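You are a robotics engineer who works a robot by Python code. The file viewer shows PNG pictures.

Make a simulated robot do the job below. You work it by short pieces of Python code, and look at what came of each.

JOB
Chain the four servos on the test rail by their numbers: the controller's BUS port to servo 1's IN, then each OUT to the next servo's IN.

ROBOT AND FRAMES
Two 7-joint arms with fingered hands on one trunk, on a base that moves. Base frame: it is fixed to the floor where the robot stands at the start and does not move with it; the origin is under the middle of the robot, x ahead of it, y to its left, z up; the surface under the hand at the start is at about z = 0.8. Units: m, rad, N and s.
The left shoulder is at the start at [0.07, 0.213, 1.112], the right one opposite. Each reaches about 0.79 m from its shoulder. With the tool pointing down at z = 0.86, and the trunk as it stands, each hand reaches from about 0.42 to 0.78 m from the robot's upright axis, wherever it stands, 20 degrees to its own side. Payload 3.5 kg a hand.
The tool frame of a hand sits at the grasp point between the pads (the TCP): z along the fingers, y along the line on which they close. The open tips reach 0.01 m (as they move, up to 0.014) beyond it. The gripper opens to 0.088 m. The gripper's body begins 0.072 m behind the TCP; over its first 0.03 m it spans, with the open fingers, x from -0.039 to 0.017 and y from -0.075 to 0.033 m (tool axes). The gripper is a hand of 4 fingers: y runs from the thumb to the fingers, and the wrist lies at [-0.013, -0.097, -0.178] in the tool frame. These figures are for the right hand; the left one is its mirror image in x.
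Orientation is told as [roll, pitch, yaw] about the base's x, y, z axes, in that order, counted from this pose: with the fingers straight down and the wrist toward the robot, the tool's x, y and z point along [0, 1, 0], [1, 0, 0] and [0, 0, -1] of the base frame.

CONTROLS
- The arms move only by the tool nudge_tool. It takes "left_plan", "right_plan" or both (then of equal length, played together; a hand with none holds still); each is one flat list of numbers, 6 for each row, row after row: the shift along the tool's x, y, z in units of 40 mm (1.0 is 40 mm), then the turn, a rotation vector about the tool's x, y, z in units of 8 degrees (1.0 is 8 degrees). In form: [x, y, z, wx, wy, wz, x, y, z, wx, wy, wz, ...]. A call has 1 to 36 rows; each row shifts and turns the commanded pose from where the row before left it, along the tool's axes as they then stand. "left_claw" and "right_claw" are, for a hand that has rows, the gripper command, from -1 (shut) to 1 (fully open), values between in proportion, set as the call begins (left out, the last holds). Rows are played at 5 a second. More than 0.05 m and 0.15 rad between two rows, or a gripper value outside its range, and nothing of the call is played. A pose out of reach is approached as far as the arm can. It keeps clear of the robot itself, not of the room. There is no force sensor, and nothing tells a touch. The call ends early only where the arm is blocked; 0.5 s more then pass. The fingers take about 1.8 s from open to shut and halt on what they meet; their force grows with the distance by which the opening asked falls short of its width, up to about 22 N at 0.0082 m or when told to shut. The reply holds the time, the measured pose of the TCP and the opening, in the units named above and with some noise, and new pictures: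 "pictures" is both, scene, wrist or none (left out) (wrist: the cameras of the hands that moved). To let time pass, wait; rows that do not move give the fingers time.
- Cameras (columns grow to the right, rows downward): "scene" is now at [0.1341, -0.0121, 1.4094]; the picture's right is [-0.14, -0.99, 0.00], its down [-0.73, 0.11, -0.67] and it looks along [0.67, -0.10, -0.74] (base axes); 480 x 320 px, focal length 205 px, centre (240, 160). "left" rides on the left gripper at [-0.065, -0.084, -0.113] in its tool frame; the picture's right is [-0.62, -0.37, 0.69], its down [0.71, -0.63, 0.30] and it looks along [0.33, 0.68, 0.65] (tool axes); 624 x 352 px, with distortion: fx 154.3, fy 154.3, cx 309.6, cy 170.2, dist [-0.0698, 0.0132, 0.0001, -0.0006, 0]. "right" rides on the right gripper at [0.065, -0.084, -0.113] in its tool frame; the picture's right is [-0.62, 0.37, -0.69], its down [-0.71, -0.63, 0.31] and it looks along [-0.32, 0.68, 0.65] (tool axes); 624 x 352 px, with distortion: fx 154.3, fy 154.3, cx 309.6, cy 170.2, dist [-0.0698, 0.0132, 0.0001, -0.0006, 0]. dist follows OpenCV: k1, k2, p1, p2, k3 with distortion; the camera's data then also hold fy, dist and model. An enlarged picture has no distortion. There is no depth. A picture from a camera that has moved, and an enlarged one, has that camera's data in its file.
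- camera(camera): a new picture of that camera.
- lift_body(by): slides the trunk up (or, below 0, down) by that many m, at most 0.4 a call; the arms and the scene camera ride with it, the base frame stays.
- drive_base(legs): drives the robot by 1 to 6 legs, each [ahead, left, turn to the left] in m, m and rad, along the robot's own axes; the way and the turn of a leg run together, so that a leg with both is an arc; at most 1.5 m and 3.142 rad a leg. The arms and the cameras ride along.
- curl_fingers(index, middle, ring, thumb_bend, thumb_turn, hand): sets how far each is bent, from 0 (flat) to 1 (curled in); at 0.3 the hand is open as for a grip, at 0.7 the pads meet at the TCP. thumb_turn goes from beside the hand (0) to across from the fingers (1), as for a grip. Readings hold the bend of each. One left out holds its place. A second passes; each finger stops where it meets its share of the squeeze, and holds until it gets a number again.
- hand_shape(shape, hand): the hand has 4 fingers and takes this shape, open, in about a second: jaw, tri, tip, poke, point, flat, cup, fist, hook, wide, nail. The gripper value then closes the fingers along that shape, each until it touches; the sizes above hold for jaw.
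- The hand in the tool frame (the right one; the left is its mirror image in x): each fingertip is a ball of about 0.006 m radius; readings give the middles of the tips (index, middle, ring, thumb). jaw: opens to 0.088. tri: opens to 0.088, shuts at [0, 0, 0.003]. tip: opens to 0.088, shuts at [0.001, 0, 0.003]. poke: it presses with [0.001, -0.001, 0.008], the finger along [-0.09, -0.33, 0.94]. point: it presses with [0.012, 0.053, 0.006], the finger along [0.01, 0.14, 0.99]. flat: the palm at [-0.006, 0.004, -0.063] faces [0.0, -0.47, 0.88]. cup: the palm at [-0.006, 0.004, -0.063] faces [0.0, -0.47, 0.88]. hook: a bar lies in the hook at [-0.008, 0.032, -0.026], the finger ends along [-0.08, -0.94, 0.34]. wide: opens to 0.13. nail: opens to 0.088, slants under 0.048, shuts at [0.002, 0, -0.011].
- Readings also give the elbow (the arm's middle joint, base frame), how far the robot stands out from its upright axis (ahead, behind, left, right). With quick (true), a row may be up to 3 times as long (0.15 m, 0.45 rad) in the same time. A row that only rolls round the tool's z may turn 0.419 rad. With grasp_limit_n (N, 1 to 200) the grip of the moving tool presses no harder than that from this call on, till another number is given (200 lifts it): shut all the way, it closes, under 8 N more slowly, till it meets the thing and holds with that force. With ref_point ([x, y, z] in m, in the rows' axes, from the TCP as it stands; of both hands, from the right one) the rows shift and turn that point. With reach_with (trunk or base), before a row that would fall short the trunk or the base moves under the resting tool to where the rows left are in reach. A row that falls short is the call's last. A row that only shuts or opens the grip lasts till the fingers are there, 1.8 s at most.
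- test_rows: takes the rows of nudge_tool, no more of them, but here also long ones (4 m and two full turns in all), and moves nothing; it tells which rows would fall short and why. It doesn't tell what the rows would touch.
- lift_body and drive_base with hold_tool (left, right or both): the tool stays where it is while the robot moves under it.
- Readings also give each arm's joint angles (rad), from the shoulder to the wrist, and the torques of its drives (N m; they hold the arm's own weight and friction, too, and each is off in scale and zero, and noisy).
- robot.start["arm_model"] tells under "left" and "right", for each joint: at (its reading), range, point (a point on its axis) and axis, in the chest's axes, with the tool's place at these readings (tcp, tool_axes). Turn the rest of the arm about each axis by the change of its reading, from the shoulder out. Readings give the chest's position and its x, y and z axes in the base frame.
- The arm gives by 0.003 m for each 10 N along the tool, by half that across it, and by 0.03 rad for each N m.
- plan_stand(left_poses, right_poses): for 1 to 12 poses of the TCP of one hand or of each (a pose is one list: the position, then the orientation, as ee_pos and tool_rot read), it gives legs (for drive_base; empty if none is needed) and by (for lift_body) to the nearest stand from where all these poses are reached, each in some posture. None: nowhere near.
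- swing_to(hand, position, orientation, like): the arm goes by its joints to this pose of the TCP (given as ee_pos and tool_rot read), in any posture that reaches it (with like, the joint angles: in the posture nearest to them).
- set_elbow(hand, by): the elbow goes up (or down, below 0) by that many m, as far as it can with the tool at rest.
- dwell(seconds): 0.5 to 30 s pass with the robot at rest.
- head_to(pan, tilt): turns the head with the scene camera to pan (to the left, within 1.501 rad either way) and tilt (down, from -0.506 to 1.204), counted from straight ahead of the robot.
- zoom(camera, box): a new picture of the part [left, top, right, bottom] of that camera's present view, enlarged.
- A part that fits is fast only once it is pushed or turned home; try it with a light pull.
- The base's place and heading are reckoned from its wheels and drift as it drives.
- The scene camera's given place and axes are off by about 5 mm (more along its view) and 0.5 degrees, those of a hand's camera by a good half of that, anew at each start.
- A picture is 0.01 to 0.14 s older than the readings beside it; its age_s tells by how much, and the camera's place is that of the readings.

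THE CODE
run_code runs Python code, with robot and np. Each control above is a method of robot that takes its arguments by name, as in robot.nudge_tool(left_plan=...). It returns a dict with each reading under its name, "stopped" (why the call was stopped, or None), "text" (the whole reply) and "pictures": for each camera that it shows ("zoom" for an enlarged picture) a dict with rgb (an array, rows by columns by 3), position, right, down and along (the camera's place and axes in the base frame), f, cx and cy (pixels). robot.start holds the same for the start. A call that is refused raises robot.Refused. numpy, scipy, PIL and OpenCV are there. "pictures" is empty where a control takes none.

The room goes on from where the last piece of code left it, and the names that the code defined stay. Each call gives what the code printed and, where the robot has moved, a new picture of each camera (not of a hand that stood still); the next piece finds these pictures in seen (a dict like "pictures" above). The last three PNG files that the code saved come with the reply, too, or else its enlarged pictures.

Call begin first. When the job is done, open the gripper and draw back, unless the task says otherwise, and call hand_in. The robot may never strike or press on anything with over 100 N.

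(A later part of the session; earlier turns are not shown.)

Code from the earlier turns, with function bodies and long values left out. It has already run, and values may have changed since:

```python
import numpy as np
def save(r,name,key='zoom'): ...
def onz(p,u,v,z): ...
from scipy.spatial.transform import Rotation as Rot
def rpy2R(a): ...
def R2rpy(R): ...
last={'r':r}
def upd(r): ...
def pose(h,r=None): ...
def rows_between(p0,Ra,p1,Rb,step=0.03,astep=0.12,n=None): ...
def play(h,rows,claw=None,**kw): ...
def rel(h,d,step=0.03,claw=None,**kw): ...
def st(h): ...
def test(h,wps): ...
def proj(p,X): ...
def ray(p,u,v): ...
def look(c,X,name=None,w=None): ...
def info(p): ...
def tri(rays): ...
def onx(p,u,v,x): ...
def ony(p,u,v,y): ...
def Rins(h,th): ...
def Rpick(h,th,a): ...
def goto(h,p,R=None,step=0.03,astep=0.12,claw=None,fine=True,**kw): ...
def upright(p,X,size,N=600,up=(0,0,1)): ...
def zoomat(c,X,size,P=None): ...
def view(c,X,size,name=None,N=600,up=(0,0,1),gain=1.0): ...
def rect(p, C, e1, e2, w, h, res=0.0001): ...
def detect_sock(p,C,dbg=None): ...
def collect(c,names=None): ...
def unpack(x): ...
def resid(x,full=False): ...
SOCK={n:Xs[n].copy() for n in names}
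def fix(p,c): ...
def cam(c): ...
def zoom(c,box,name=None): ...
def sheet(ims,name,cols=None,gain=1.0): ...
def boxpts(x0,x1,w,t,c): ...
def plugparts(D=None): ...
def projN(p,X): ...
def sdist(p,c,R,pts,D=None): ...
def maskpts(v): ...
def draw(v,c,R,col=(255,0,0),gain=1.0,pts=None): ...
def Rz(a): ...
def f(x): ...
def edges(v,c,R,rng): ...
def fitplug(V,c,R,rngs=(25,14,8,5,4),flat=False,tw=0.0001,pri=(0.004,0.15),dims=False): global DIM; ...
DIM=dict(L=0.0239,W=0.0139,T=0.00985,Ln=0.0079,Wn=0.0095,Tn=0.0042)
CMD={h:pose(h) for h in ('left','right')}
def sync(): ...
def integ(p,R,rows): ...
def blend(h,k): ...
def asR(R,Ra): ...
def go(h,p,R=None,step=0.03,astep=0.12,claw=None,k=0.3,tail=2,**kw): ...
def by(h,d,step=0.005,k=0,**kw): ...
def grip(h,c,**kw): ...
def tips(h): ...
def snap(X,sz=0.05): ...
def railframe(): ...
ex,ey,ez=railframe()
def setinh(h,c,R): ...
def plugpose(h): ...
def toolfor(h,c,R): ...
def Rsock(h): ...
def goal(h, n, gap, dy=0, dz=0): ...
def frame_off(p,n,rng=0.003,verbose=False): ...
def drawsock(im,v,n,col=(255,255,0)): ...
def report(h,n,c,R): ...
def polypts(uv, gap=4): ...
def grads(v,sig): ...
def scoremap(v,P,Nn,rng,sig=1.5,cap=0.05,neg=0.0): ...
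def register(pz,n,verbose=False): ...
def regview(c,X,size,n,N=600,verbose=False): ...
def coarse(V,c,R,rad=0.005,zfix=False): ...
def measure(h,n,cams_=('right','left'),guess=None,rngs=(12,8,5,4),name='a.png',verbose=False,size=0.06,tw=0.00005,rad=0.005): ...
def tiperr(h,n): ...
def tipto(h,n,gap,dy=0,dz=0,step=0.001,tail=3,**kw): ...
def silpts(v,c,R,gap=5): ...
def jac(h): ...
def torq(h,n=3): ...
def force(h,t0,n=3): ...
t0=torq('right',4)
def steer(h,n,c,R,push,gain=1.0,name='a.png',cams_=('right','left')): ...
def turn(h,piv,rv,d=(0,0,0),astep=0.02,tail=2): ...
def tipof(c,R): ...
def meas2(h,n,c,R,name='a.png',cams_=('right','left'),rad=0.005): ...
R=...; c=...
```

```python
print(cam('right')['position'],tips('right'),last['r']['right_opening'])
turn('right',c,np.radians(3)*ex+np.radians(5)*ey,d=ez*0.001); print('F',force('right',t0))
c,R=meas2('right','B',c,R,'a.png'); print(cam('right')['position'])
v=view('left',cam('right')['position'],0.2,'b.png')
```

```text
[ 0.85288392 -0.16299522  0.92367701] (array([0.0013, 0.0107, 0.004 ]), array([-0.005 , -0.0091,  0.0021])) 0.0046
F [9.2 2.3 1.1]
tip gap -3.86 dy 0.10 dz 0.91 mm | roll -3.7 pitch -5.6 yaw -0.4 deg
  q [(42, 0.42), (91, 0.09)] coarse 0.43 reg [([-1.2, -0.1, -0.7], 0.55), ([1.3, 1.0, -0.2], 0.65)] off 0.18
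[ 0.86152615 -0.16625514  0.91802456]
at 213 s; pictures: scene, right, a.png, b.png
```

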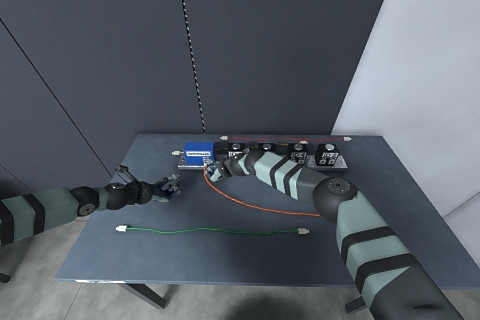

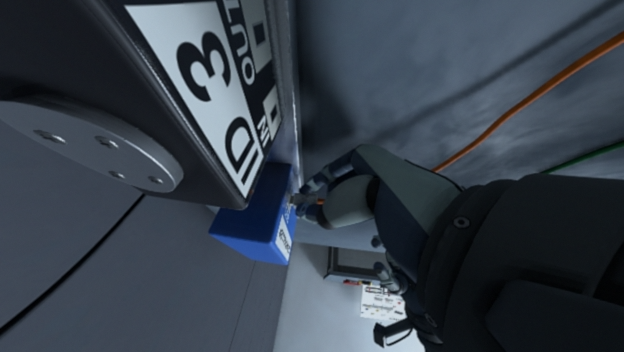

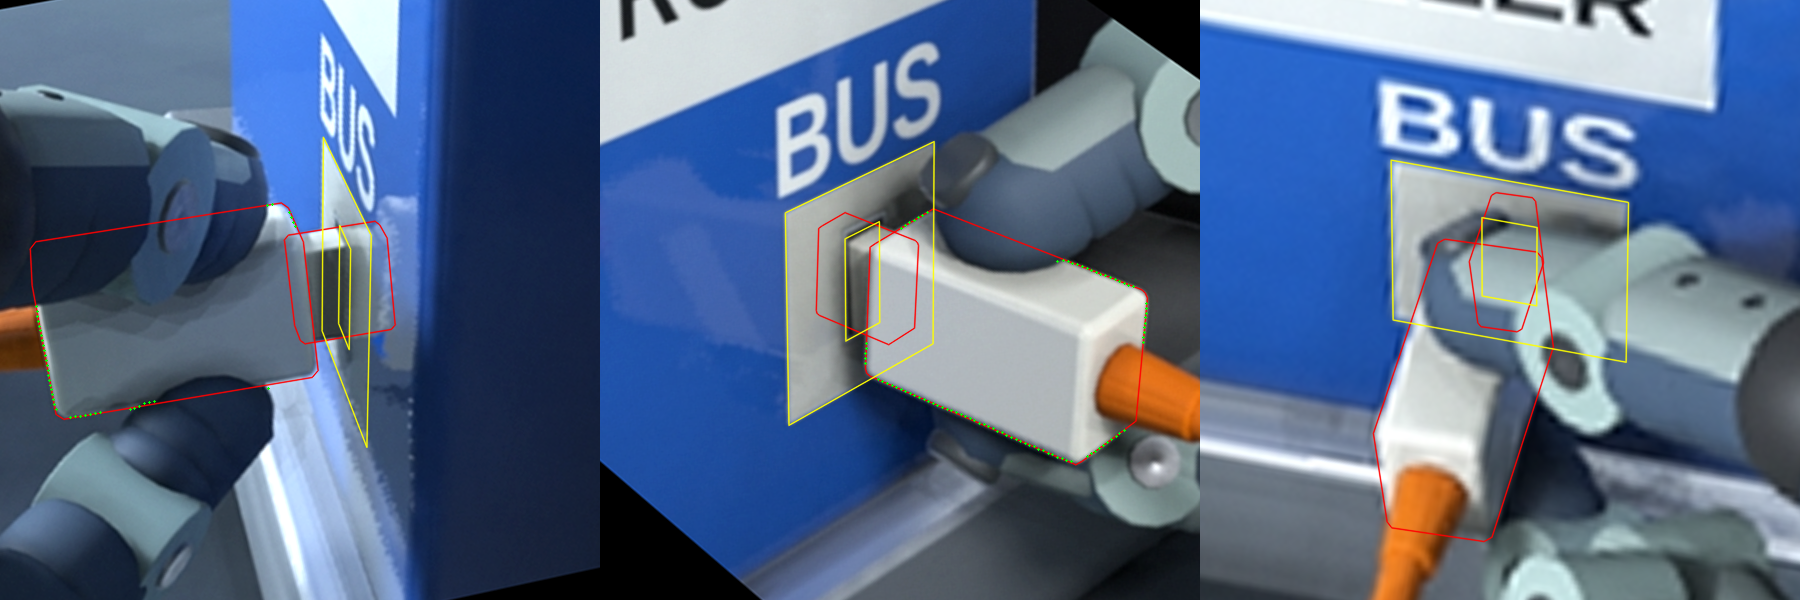

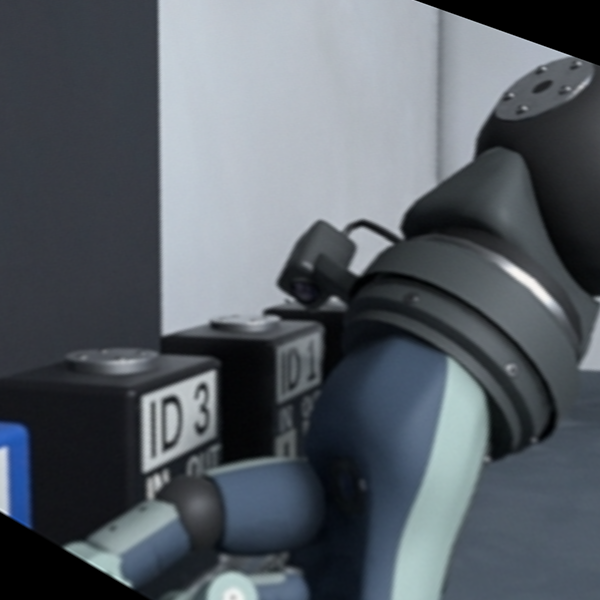

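```python
for i in range(3):
    by('right',-ex*0.002,step=0.001,tail=2); print('F',force('right',t0),tips('right'),last['r']['right_opening'])
    c,R=measure('right','B',guess=(c,R),rngs=(12,8,5,4),rad=0.003,size=0.055,tw=0.00001,name='abc'[i]+'.png')
```

```text
F [6.6 1.3 1.5] (array([0.0013, 0.0107, 0.004 ]), array([-0.0063, -0.0088,  0.002 ])) 0.0046
tip gap -4.24 dy -0.09 dz 0.79 mm | roll -3.1 pitch -5.0 yaw -0.3 deg
  q [(42, 0.42), (92, 0.04)] coarse 0.46 reg [([0.0, -0.4, -0.8], 0.57), ([1.3, 1.0, -0.2], 0.65)] off 0.42
F [2.8 0.4 2. ] (array([0.0013, 0.0107, 0.004 ]), array([-0.0051, -0.0094,  0.002 ])) 0.0046
tip gap -3.96 dy -0.19 dz 0.76 mm | roll -2.3 pitch -3.0 yaw -0.0 deg
  q [(36, 0.25), (94, 0.03)] coarse 0.46 reg [([-0.2, 0.0, -0.0], 0.6), ([1.4, 1.1, -0.1], 0.67)] off 0.0
F [ 1.7 -0.5  3.3] (array([0.0013, 0.0107, 0.004 ]), array([-0.004 , -0.0088,  0.0025])) 0.0048
tip gap -4.16 dy -0.34 dz 0.70 mm | roll -0.9 pitch 0.5 yaw -0.4 deg
  q [(36, 0.96), (94, 0.12)] coarse 0.41 reg [([-1.2, 0.2, -0.3], 0.66), ([1.3, 1.1, -0.2], 0.69)] off 0.26
at 218 s; pictures: scene, left, a.png, b.png, c.png
```

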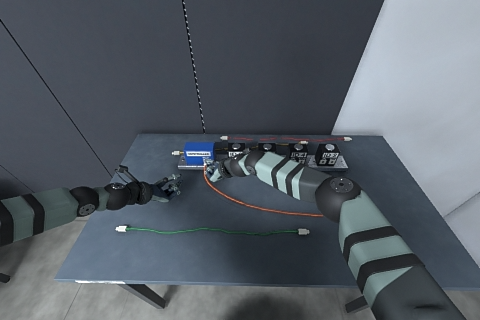

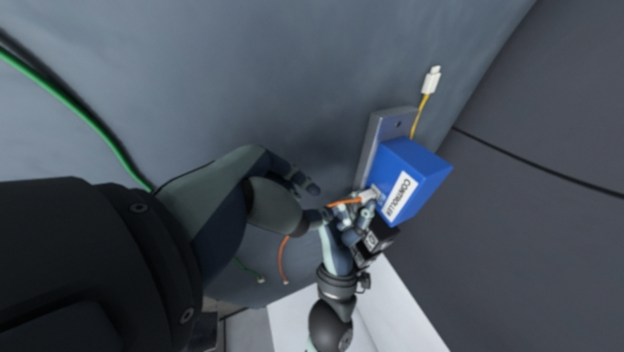

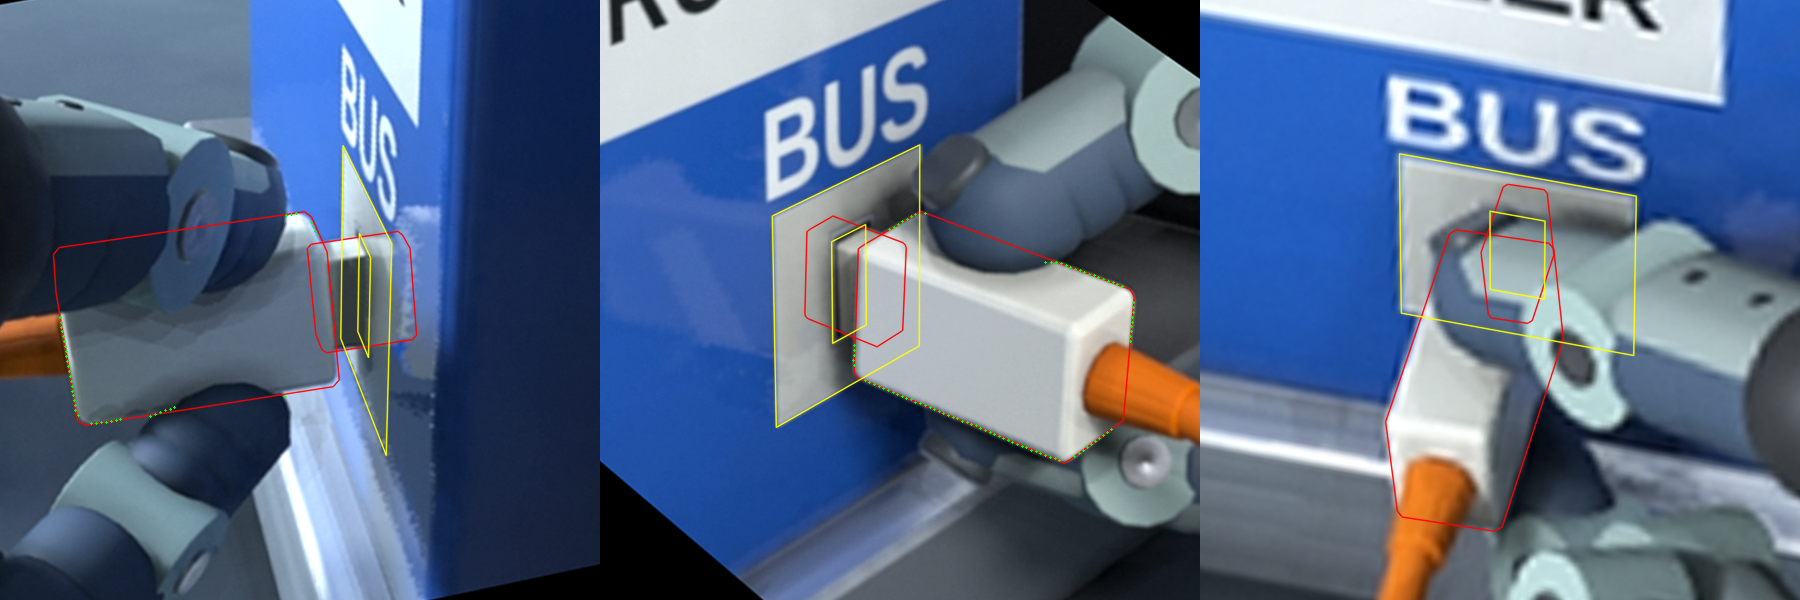

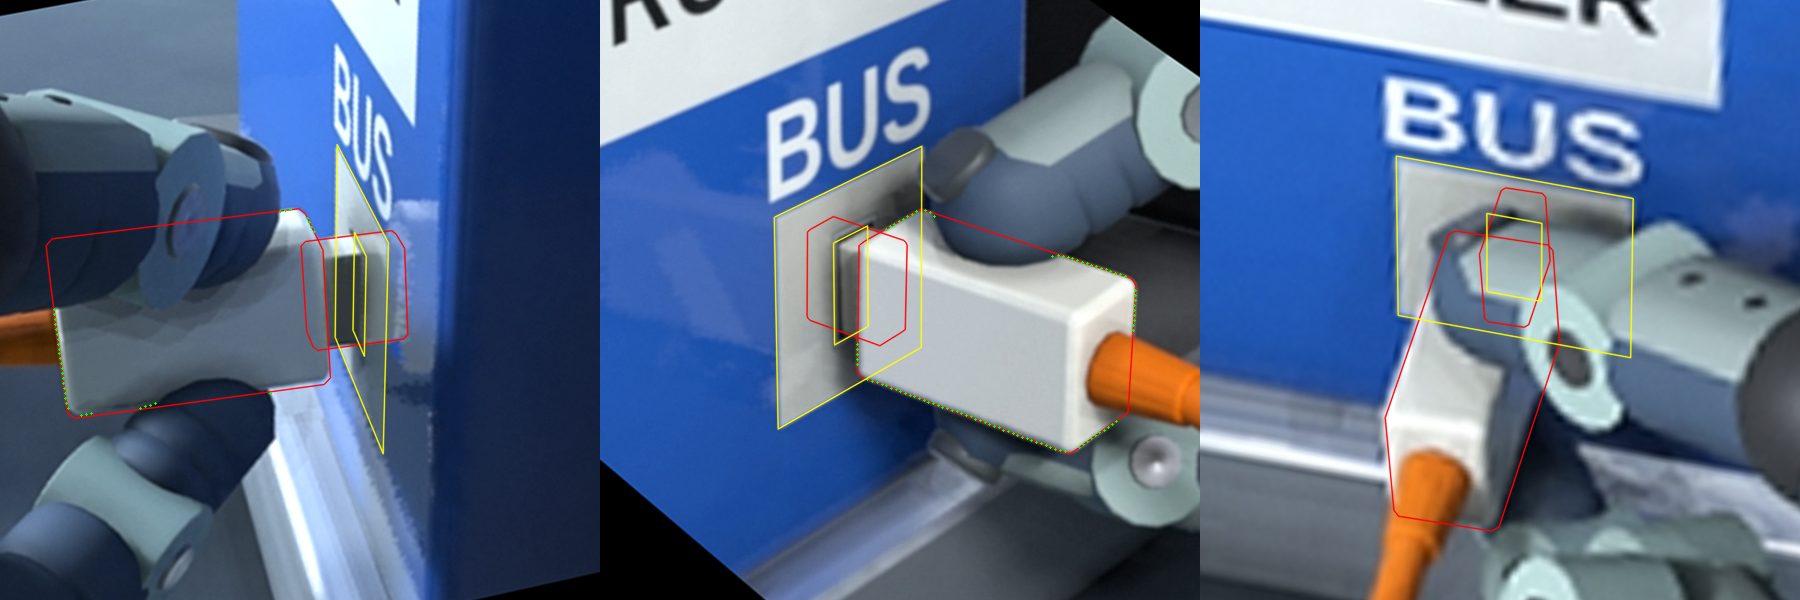

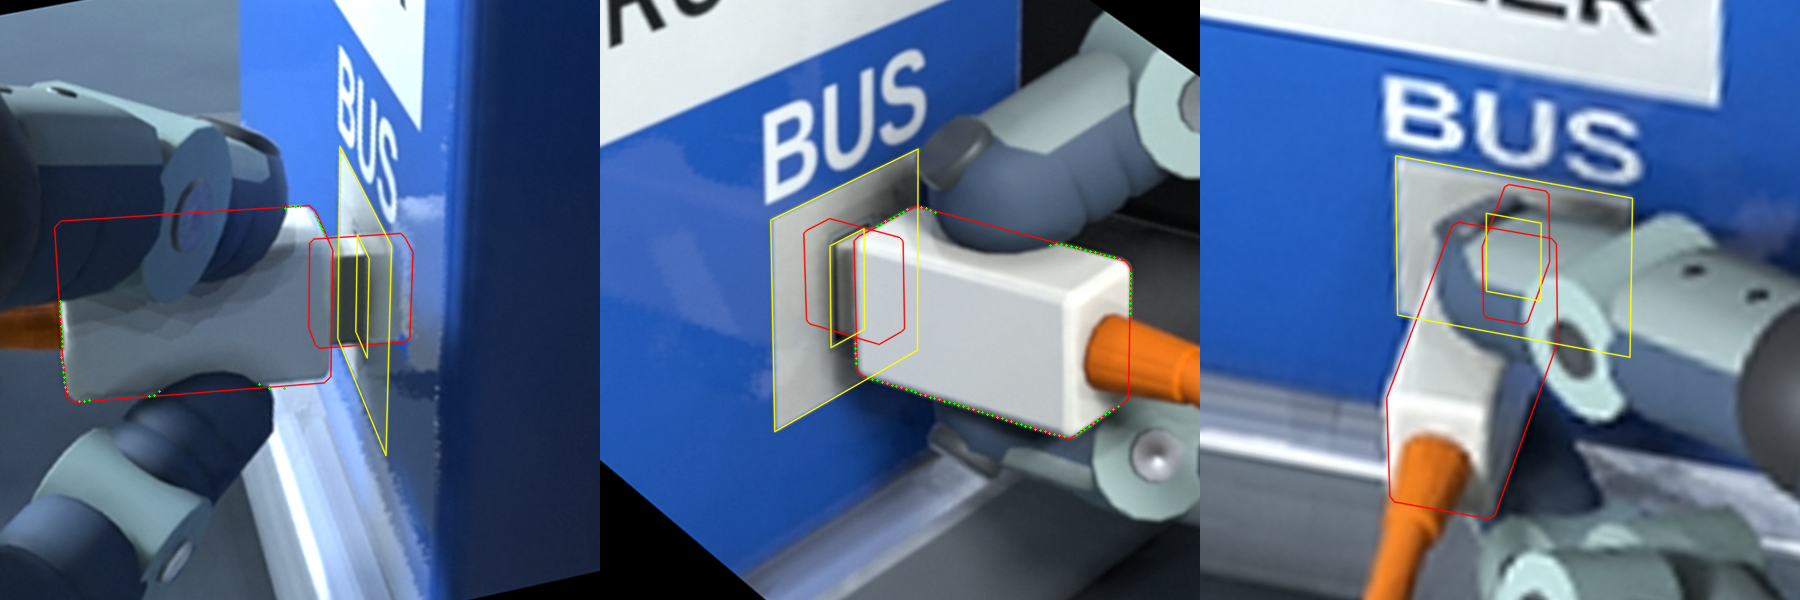

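```python
h='right'
def tipsw(h):
    p,R=CMD[h]; return [p+R@t for t in tips(h)]
def relc(X,c): d=X-c; return (np.array([d@ex,d@ey,d@ez])*1000).round(1)
print([relc(t,c) for t in tipsw(h)],relc(pose(h)[0],CMD[h][0]))
by(h,-ex*0.001-ez*0.001)
grip(h,-0.58); play(h,[0.]*12); print(tips(h),last['r']['right_opening'],[relc(t,c) for t in tipsw(h)],relc(pose(h)[0],CMD[h][0]))
c,R=measure('right','B',guess=(c,R),rngs=(12,8,5,4),rad=0.003,size=0.07,tw=0.00001,name='a.png')
```

```text
[array([ 1. , -2. , -9.3]), array([ 1.1, -1.8, 10.9])] [-0.9 -1.1 -0.3]
(array([0.0006, 0.0148, 0.0036]), array([ 0.0003, -0.0156,  0.002 ])) 0.019 [array([ -1.7,  -1.2, -14. ]), array([ 4.2, -6.1, 15.4])] [-0.3 -0.3 -0.4]
tip gap -3.93 dy -0.26 dz 0.68 mm | roll -4.8 pitch -4.5 yaw -0.1 deg
  q [(48, 0.64), (90, 0.22)] coarse 0.63 reg [([-1.0, 0.5, 0.6], 0.67), ([1.4, 1.0, -0.1], 0.7)] off 0.0
at 225 s; pictures: scene, right, a.png
```

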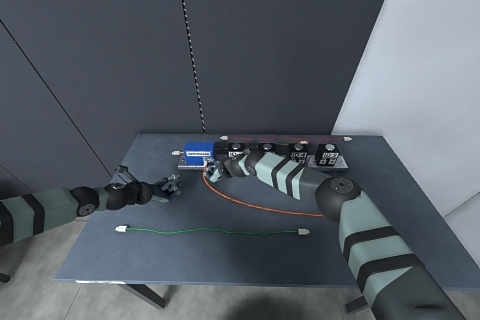

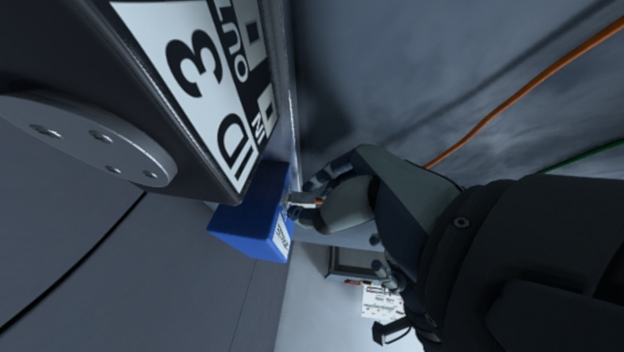

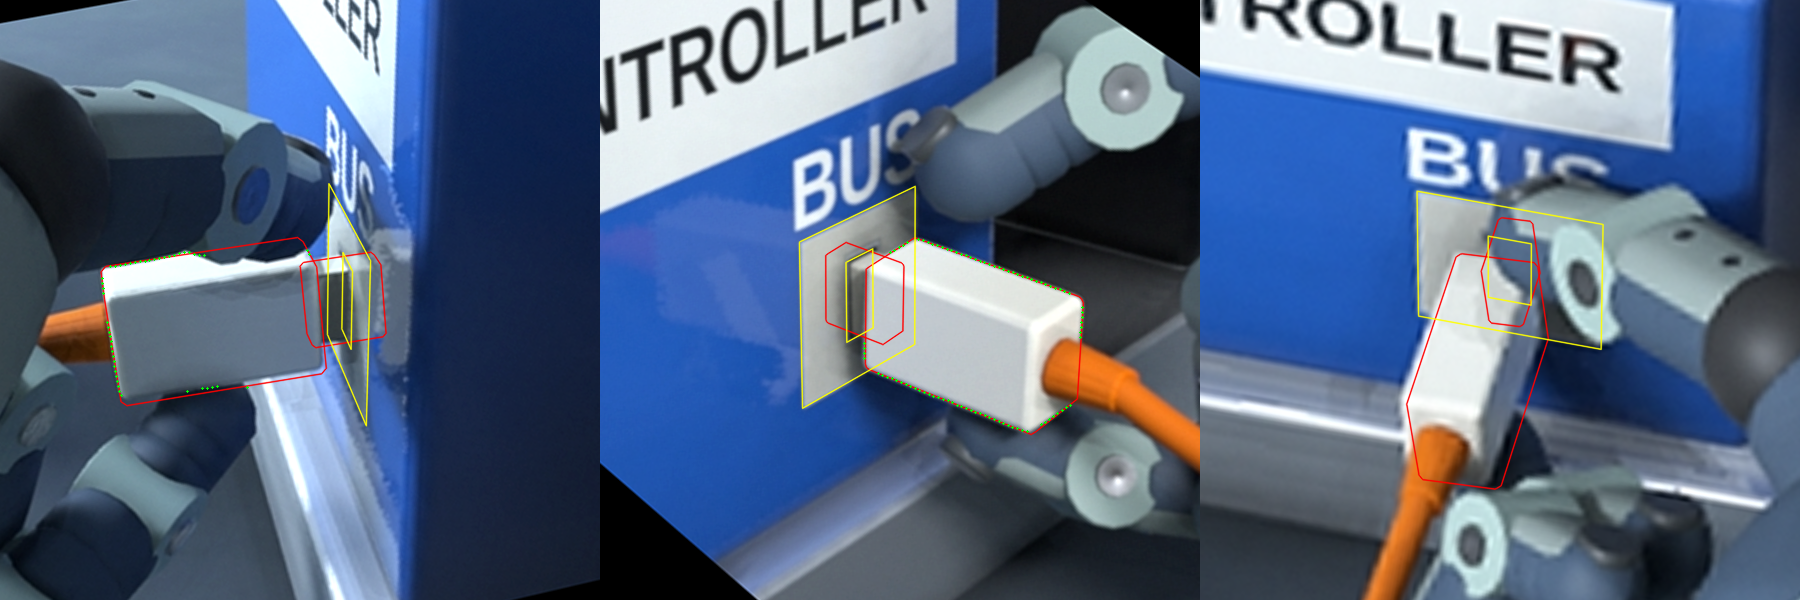

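```python
def Rrail(h,t): return np.array([ex,ey,ez]).T@Rins(h,t)
MID=np.array([0.0,-0.0003,0.003])
def regrip_pose(h,n,depth,back,t,dz=0.0004):
    Rt=Rrail(h,t); cb=SOCK[n]-ex*(DIM['L']/2+DIM['Ln']-depth)+ez*dz
    return cb-ex*back-Rt@MID,Rt
p_,R_=regrip_pose(h,'B',0.004,0.006,np.radians(58),dz=-0.0005)
go(h,p_,R_,step=0.002,astep=0.04,k=0.3); print(go.e,[relc(t,c) for t in tipsw(h)])
c,R=measure('right','B',guess=(c,R),rngs=(12,8,5,4),rad=0.003,size=0.07,tw=0.00001,name='a.png')
```

```text
(array([ 6.83326319e-04, -9.69124802e-05, -5.05827410e-04]), array([ 0.00315718,  0.00361067, -0.00020045])) [array([ -5. ,   0.1, -14.9]), array([-6.5, -0.5, 15.5])]
tip gap -3.56 dy -0.34 dz 0.79 mm | roll 0.6 pitch -8.6 yaw -6.1 deg
  q [(59, 1.49), (91, 0.08)] coarse 0.55 reg [([-0.7, 0.6, 0.1], 0.75), ([1.3, 1.0, -0.1], 0.71)] off 0.0
at 228 s; pictures: scene, right, a.png
```

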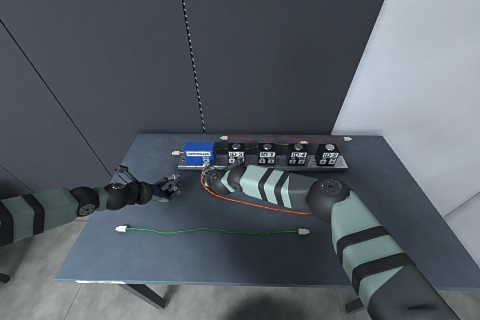

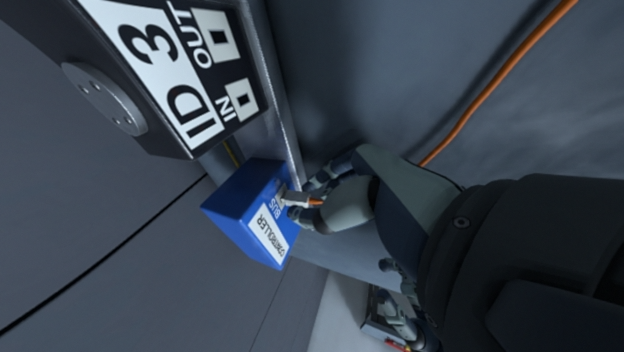

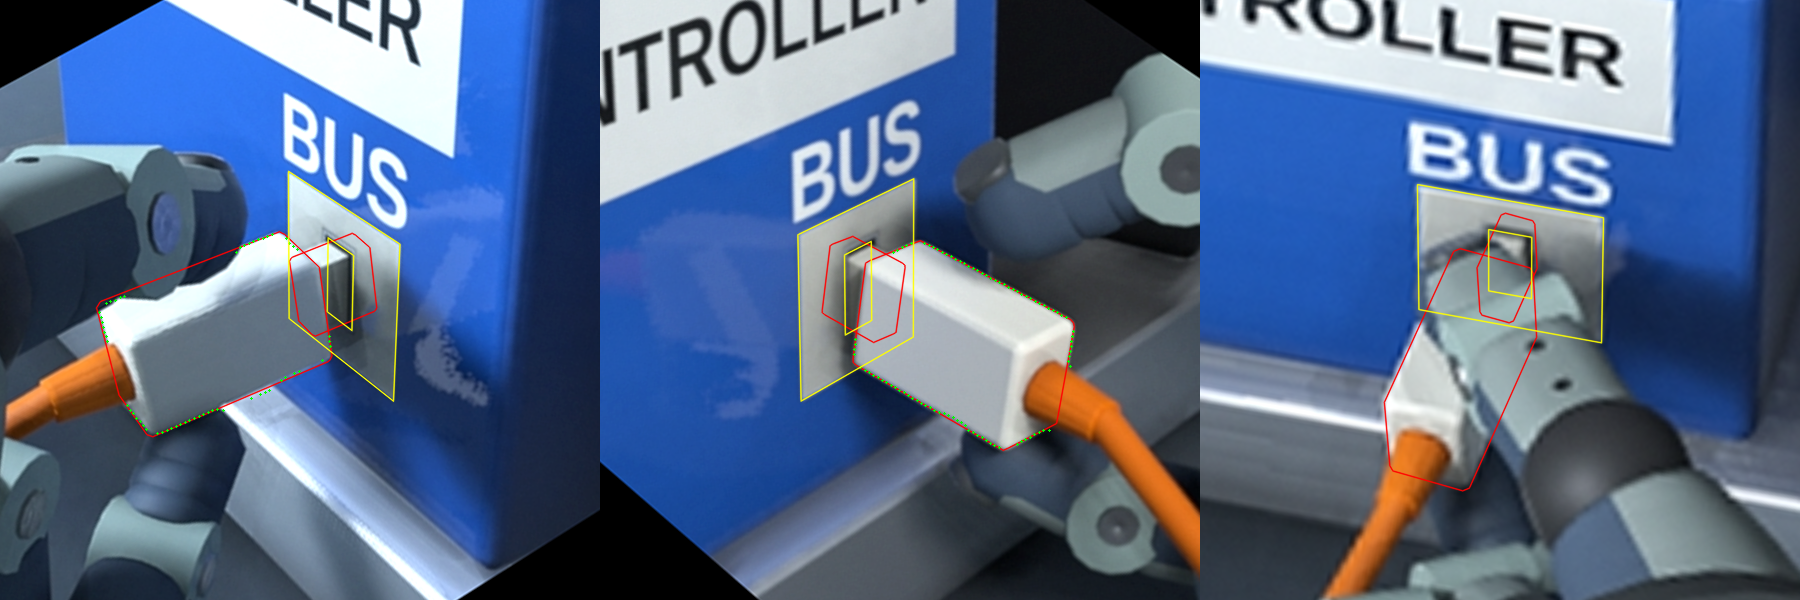

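```python
g=c-R[:,0]*0.006; mid=np.mean(tipsw(h),0); d=g-mid; d=ey*(d@ey)+ez*(d@ez); print(d*1000)
by(h,d,step=0.001); t0=torq(h,4)
grip(h,-1,grasp_limit_n=8); play(h,[0.]*12); grip(h,-1,grasp_limit_n=22); play(h,[0.]*12)
ax=SOCK['B']+ez*0.0005-g; ax=ey*(ax@ey)+ez*(ax@ez); print(ax*1000)
by(h,ax,step=0.001); print('F',force(h,t0),tips(h),last['r']['right_opening'])
c,R=measure('right','B',guess=(c+ax*0.7,Rsock(h)),rngs=(20,12,8,5,4),rad=0.003,size=0.06,tw=0.00001,name='a.png'); print([relc(t,c) for t in tipsw(h)])
```

```text
[ 0.05529669  2.92577873 -2.50826821]
[-0.04559663 -2.41254318  3.56187245]
F [ 2.7 -1.2  2.8] (array([0.0013, 0.0097, 0.0035]), array([ 0.    , -0.0103,  0.0023])) 0.009
tip gap -3.29 dy -0.02 dz 0.54 mm | roll -1.1 pitch -2.5 yaw -1.2 deg
  q [(50, 0.52), (78, 0.52)] coarse 0.49 reg [([-0.9, 1.1, 0.6], 0.75), ([1.3, 1.0, -0.1], 0.72)] off 0.0
[array([-4. , -0.7, -9.3]), array([-5.7, -0.3, 10.7])]
at 236 s; pictures: scene, right, left, a.png
```

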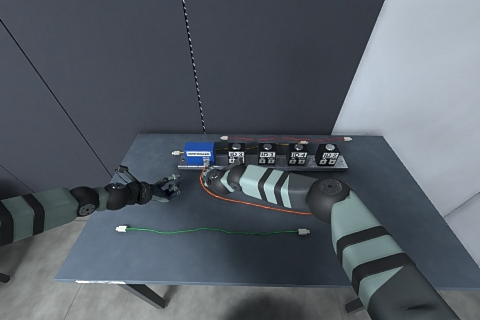

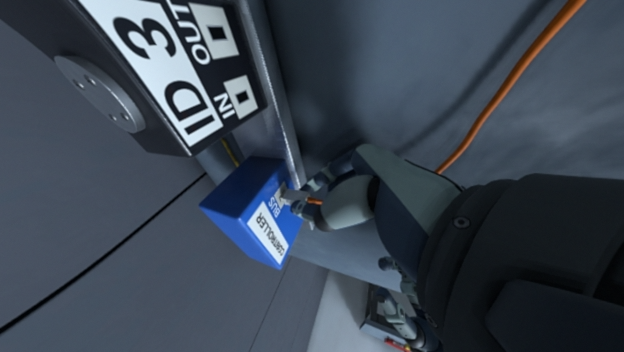

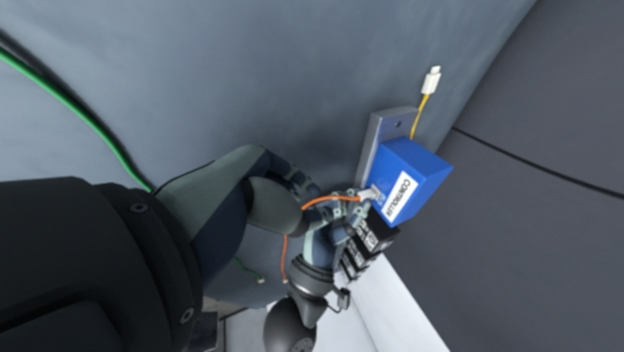

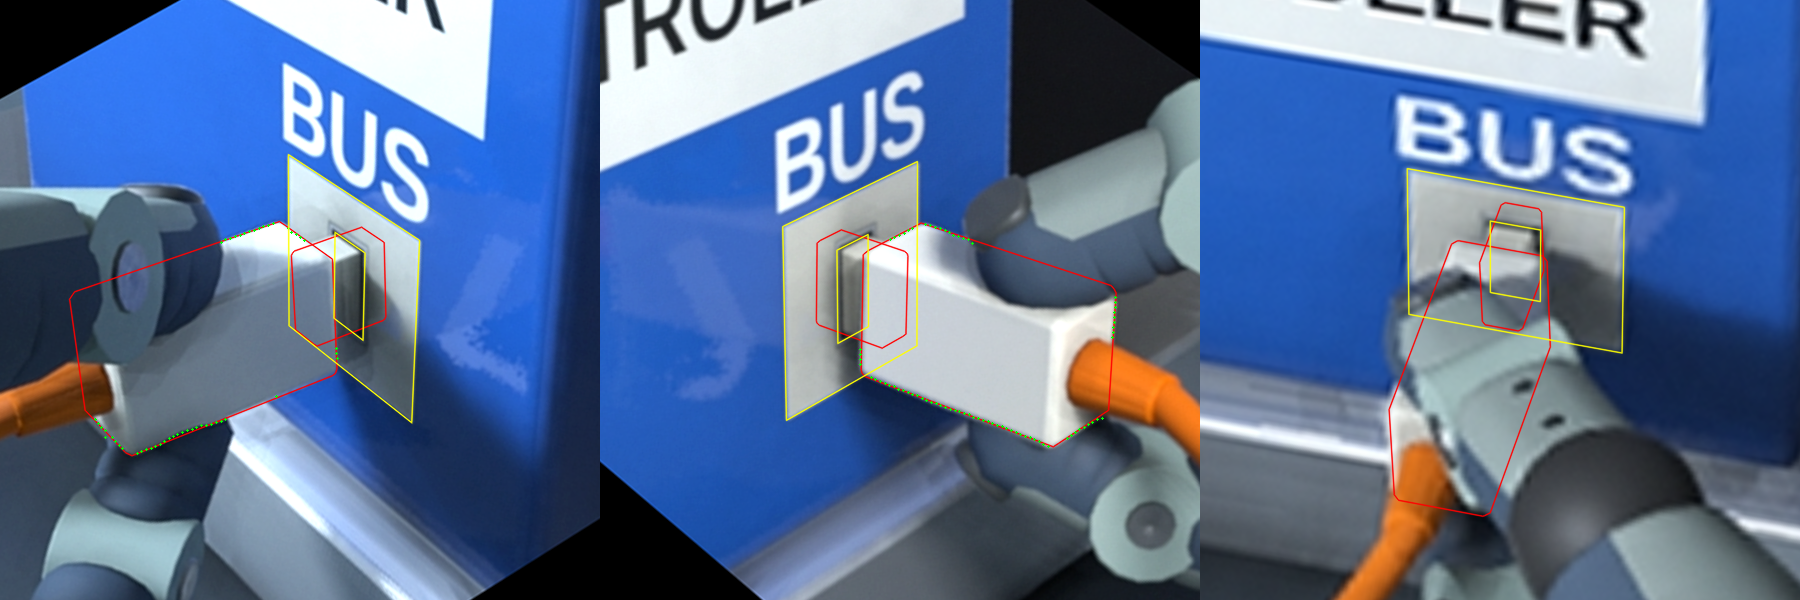

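```python
def tilt(h,R): return np.degrees(np.linalg.norm(Rot.from_matrix(R@Rsock(h).T).as_rotvec()))
for i in range(5):
    by(h,ex*0.0025,step=0.0012,tail=2); F=force(h,t0); print('F',F,tips(h))
    c,R=measure(h,'B',guess=(c+ex*0.001,R),rngs=(12,8,5,4),rad=0.003,size=0.06,tw=0.00001,name='abcde'[i]+'.png')
    if tilt(h,R)>7 or F[0]>20: break
```

```text
F [10.2  2.6  0. ] (array([0.0013, 0.0097, 0.0035]), array([ 0.    , -0.0103,  0.0023]))
tip gap -3.30 dy 0.09 dz 0.55 mm | roll -1.4 pitch -2.6 yaw -1.6 deg
  q [(49, 0.55), (77, 0.54)] coarse 0.54 reg [([-0.6, 0.5, 0.0], 0.75), ([1.2, 1.0, -0.2], 0.72)] off 0.0
F [16.4  4.9 -2.5] (array([0.0013, 0.0097, 0.0035]), array([-0.0009, -0.0098,  0.0004]))
tip gap -3.48 dy -0.19 dz 0.63 mm | roll -0.4 pitch -4.6 yaw -3.5 deg
  q [(52, 0.51), (75, 0.5)] coarse 0.51 reg [([-0.8, 1.2, 0.8], 0.76), ([1.3, 1.0, -0.2], 0.73)] off 0.0
F [20.3  5.8 -2.7] (array([0.0013, 0.0097, 0.0035]), array([-0.0019, -0.0101,  0.0013]))
tip gap -3.70 dy -0.14 dz 0.72 mm | roll -1.3 pitch -6.2 yaw -4.9 deg
  q [(52, 0.99), (73, 0.45)] coarse 0.53 reg [([-1.7, 0.8, -0.6], 0.74), ([1.3, 1.0, -0.1], 0.73)] off 0.0
at 241 s; pictures: scene, right, left, a.png, b.png, c.png
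```

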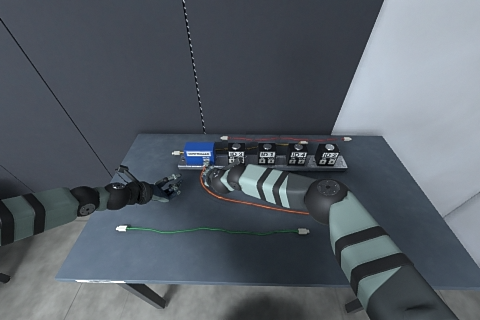

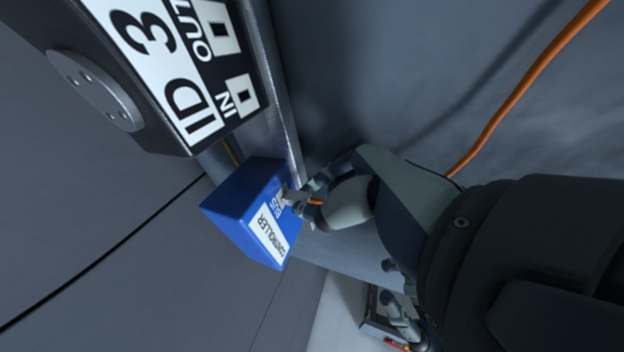

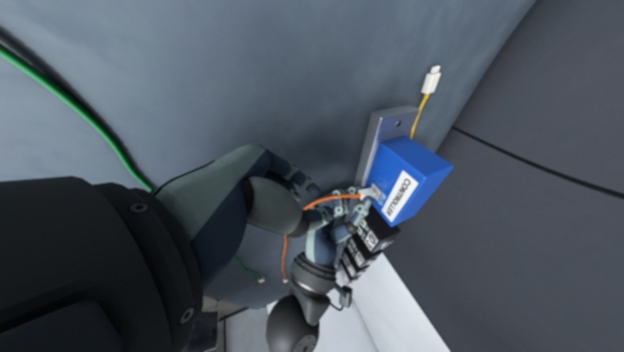

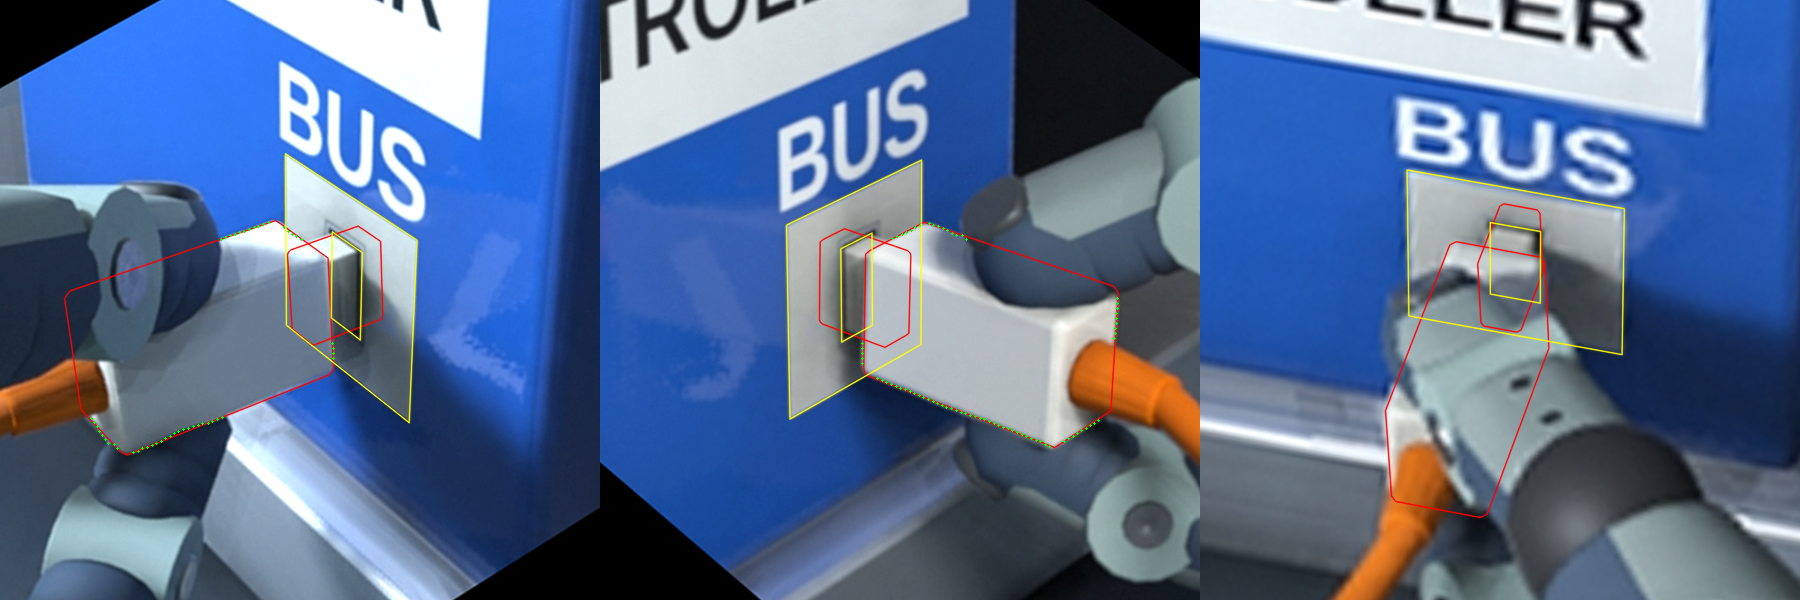

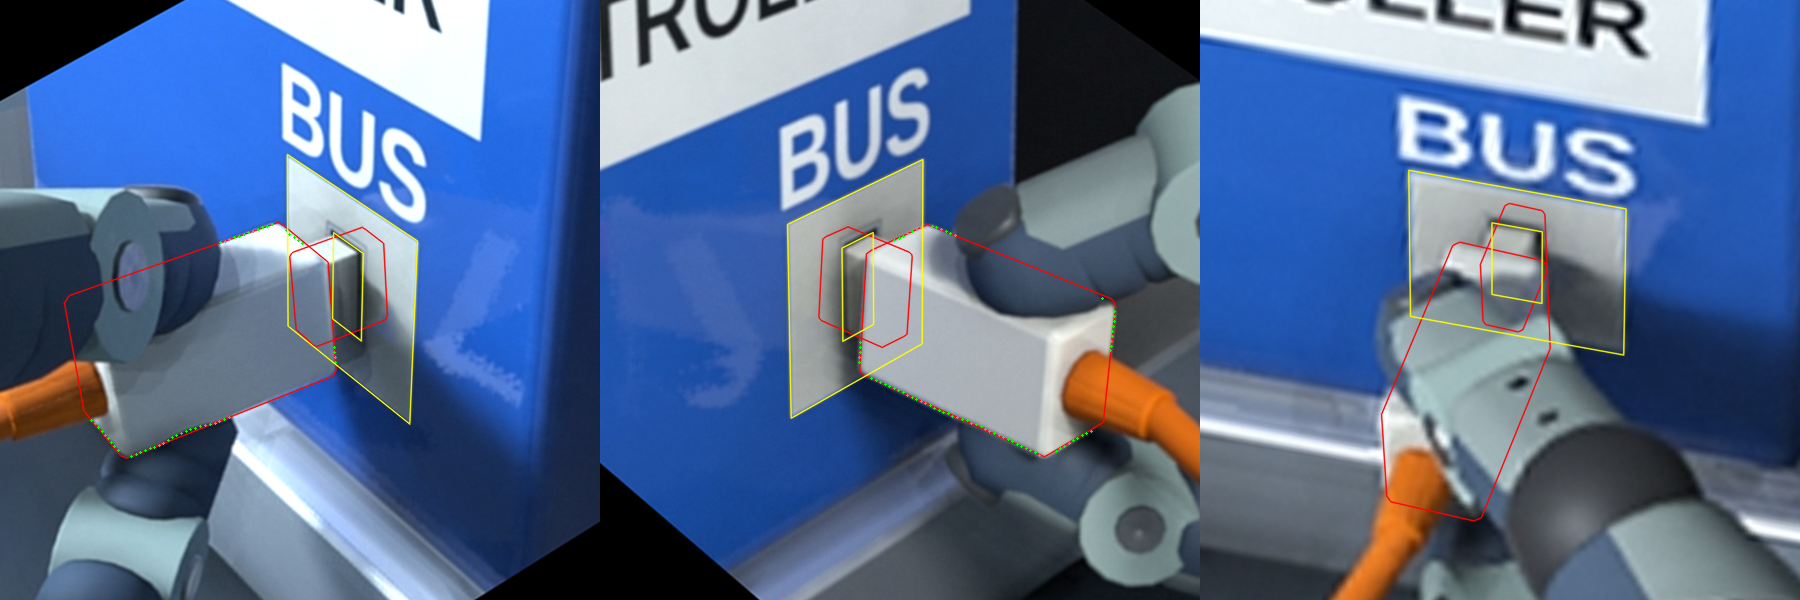

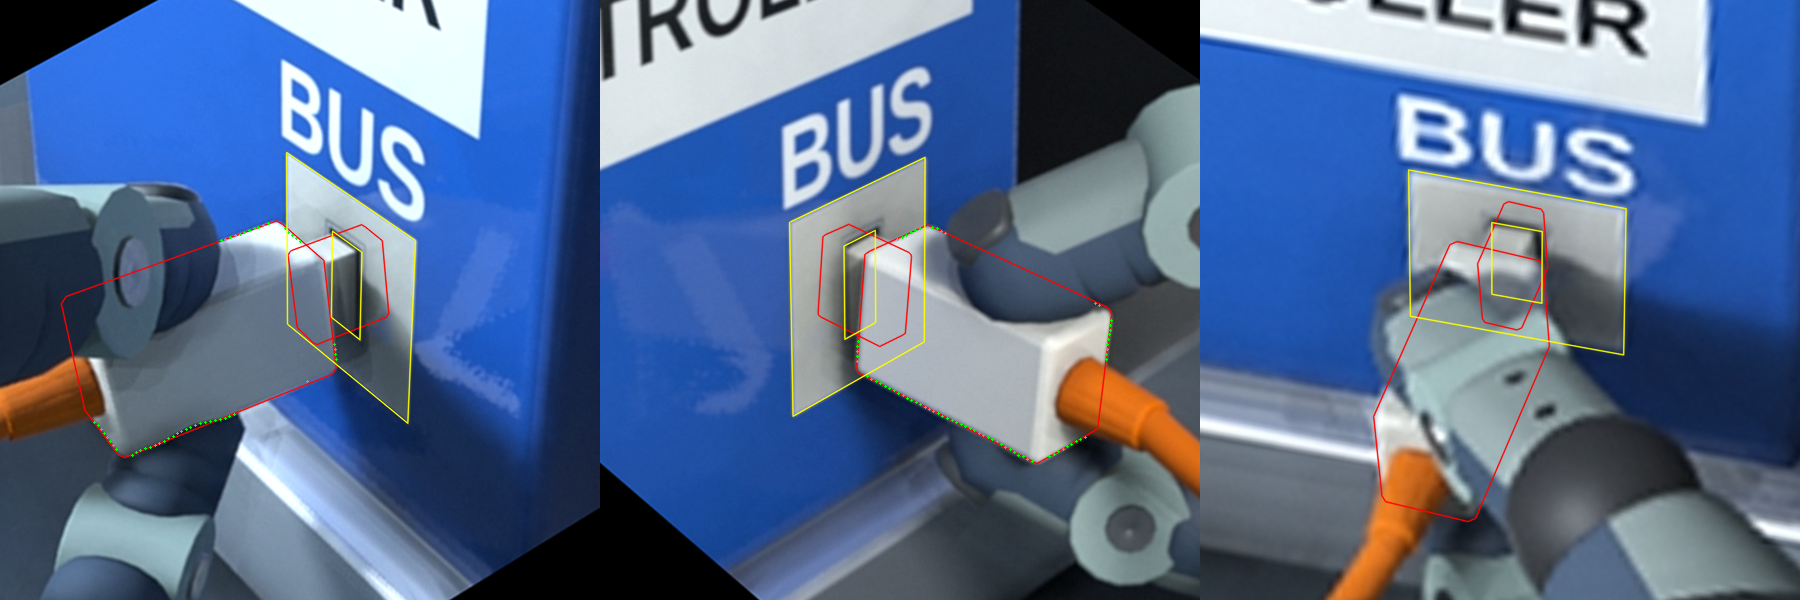

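```python
for i in range(3):
    by(h,-ey*0.001+ez*0.0011,step=0.001,tail=2); F=force(h,t0); print('F',F,tips(h))
    Rn=Rot.from_rotvec(0.3*Rot.from_matrix(Rsock(h)@R.T).as_rotvec()).as_matrix()@R
    c,R=measure(h,'B',guess=(c+ex*0.001,Rn),rngs=(14,8,5,4),rad=0.004,size=0.06,tw=0.00001,name='abcde'[i]+'.png')
    if tilt(h,R)<2.5: break
```

```text
!! right off by [-5.8  3.  -1.4] [0.003 0.01  0.006]
F [17.4  4.  -0.5] (array([0.0013, 0.0097, 0.0035]), array([-0.0016, -0.0086,  0.001 ]))
tip gap -3.69 dy 0.04 dz 0.69 mm | roll -3.2 pitch -4.8 yaw -3.2 deg
  q [(53, 0.56), (74, 0.48)] coarse 0.55 reg [([-0.9, 0.9, 0.3], 0.74), ([1.2, 1.0, -0.1], 0.73)] off 0.0
  !! right off by [-5.5  2.  -3.2] [0.003 0.011 0.007]
F [17.3  3.5 -0.3] (array([0.0013, 0.0097, 0.0035]), array([-0.0016, -0.0086,  0.001 ]))
tip gap -3.85 dy -0.05 dz 0.66 mm | roll -2.1 pitch -3.7 yaw -1.4 deg
  q [(54, 0.93), (78, 0.5)] coarse 0.55 reg [([-0.7, -0.1, -0.9], 0.73), ([1.3, 1.0, -0.2], 0.72)] off 0.0
  !! right off by [-5.3  1.3 -3.4] [0.002 0.013 0.008]
F [16.3  3.1  1.2] (array([0.0006, 0.0109, 0.003 ]), array([-0.0011, -0.0089,  0.0009]))
tip gap -4.05 dy 0.02 dz 0.54 mm | roll -1.8 pitch -1.3 yaw 2.3 deg
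  q [(56, 0.49), (79, 0.51)] coarse 0.53 reg [([-0.2, 0.7, 0.7], 0.72), ([1.3, 1.0, -0.2], 0.72)] off 0.0
at 245 s; pictures: scene, right, left, a.png, b.png, c.png
```

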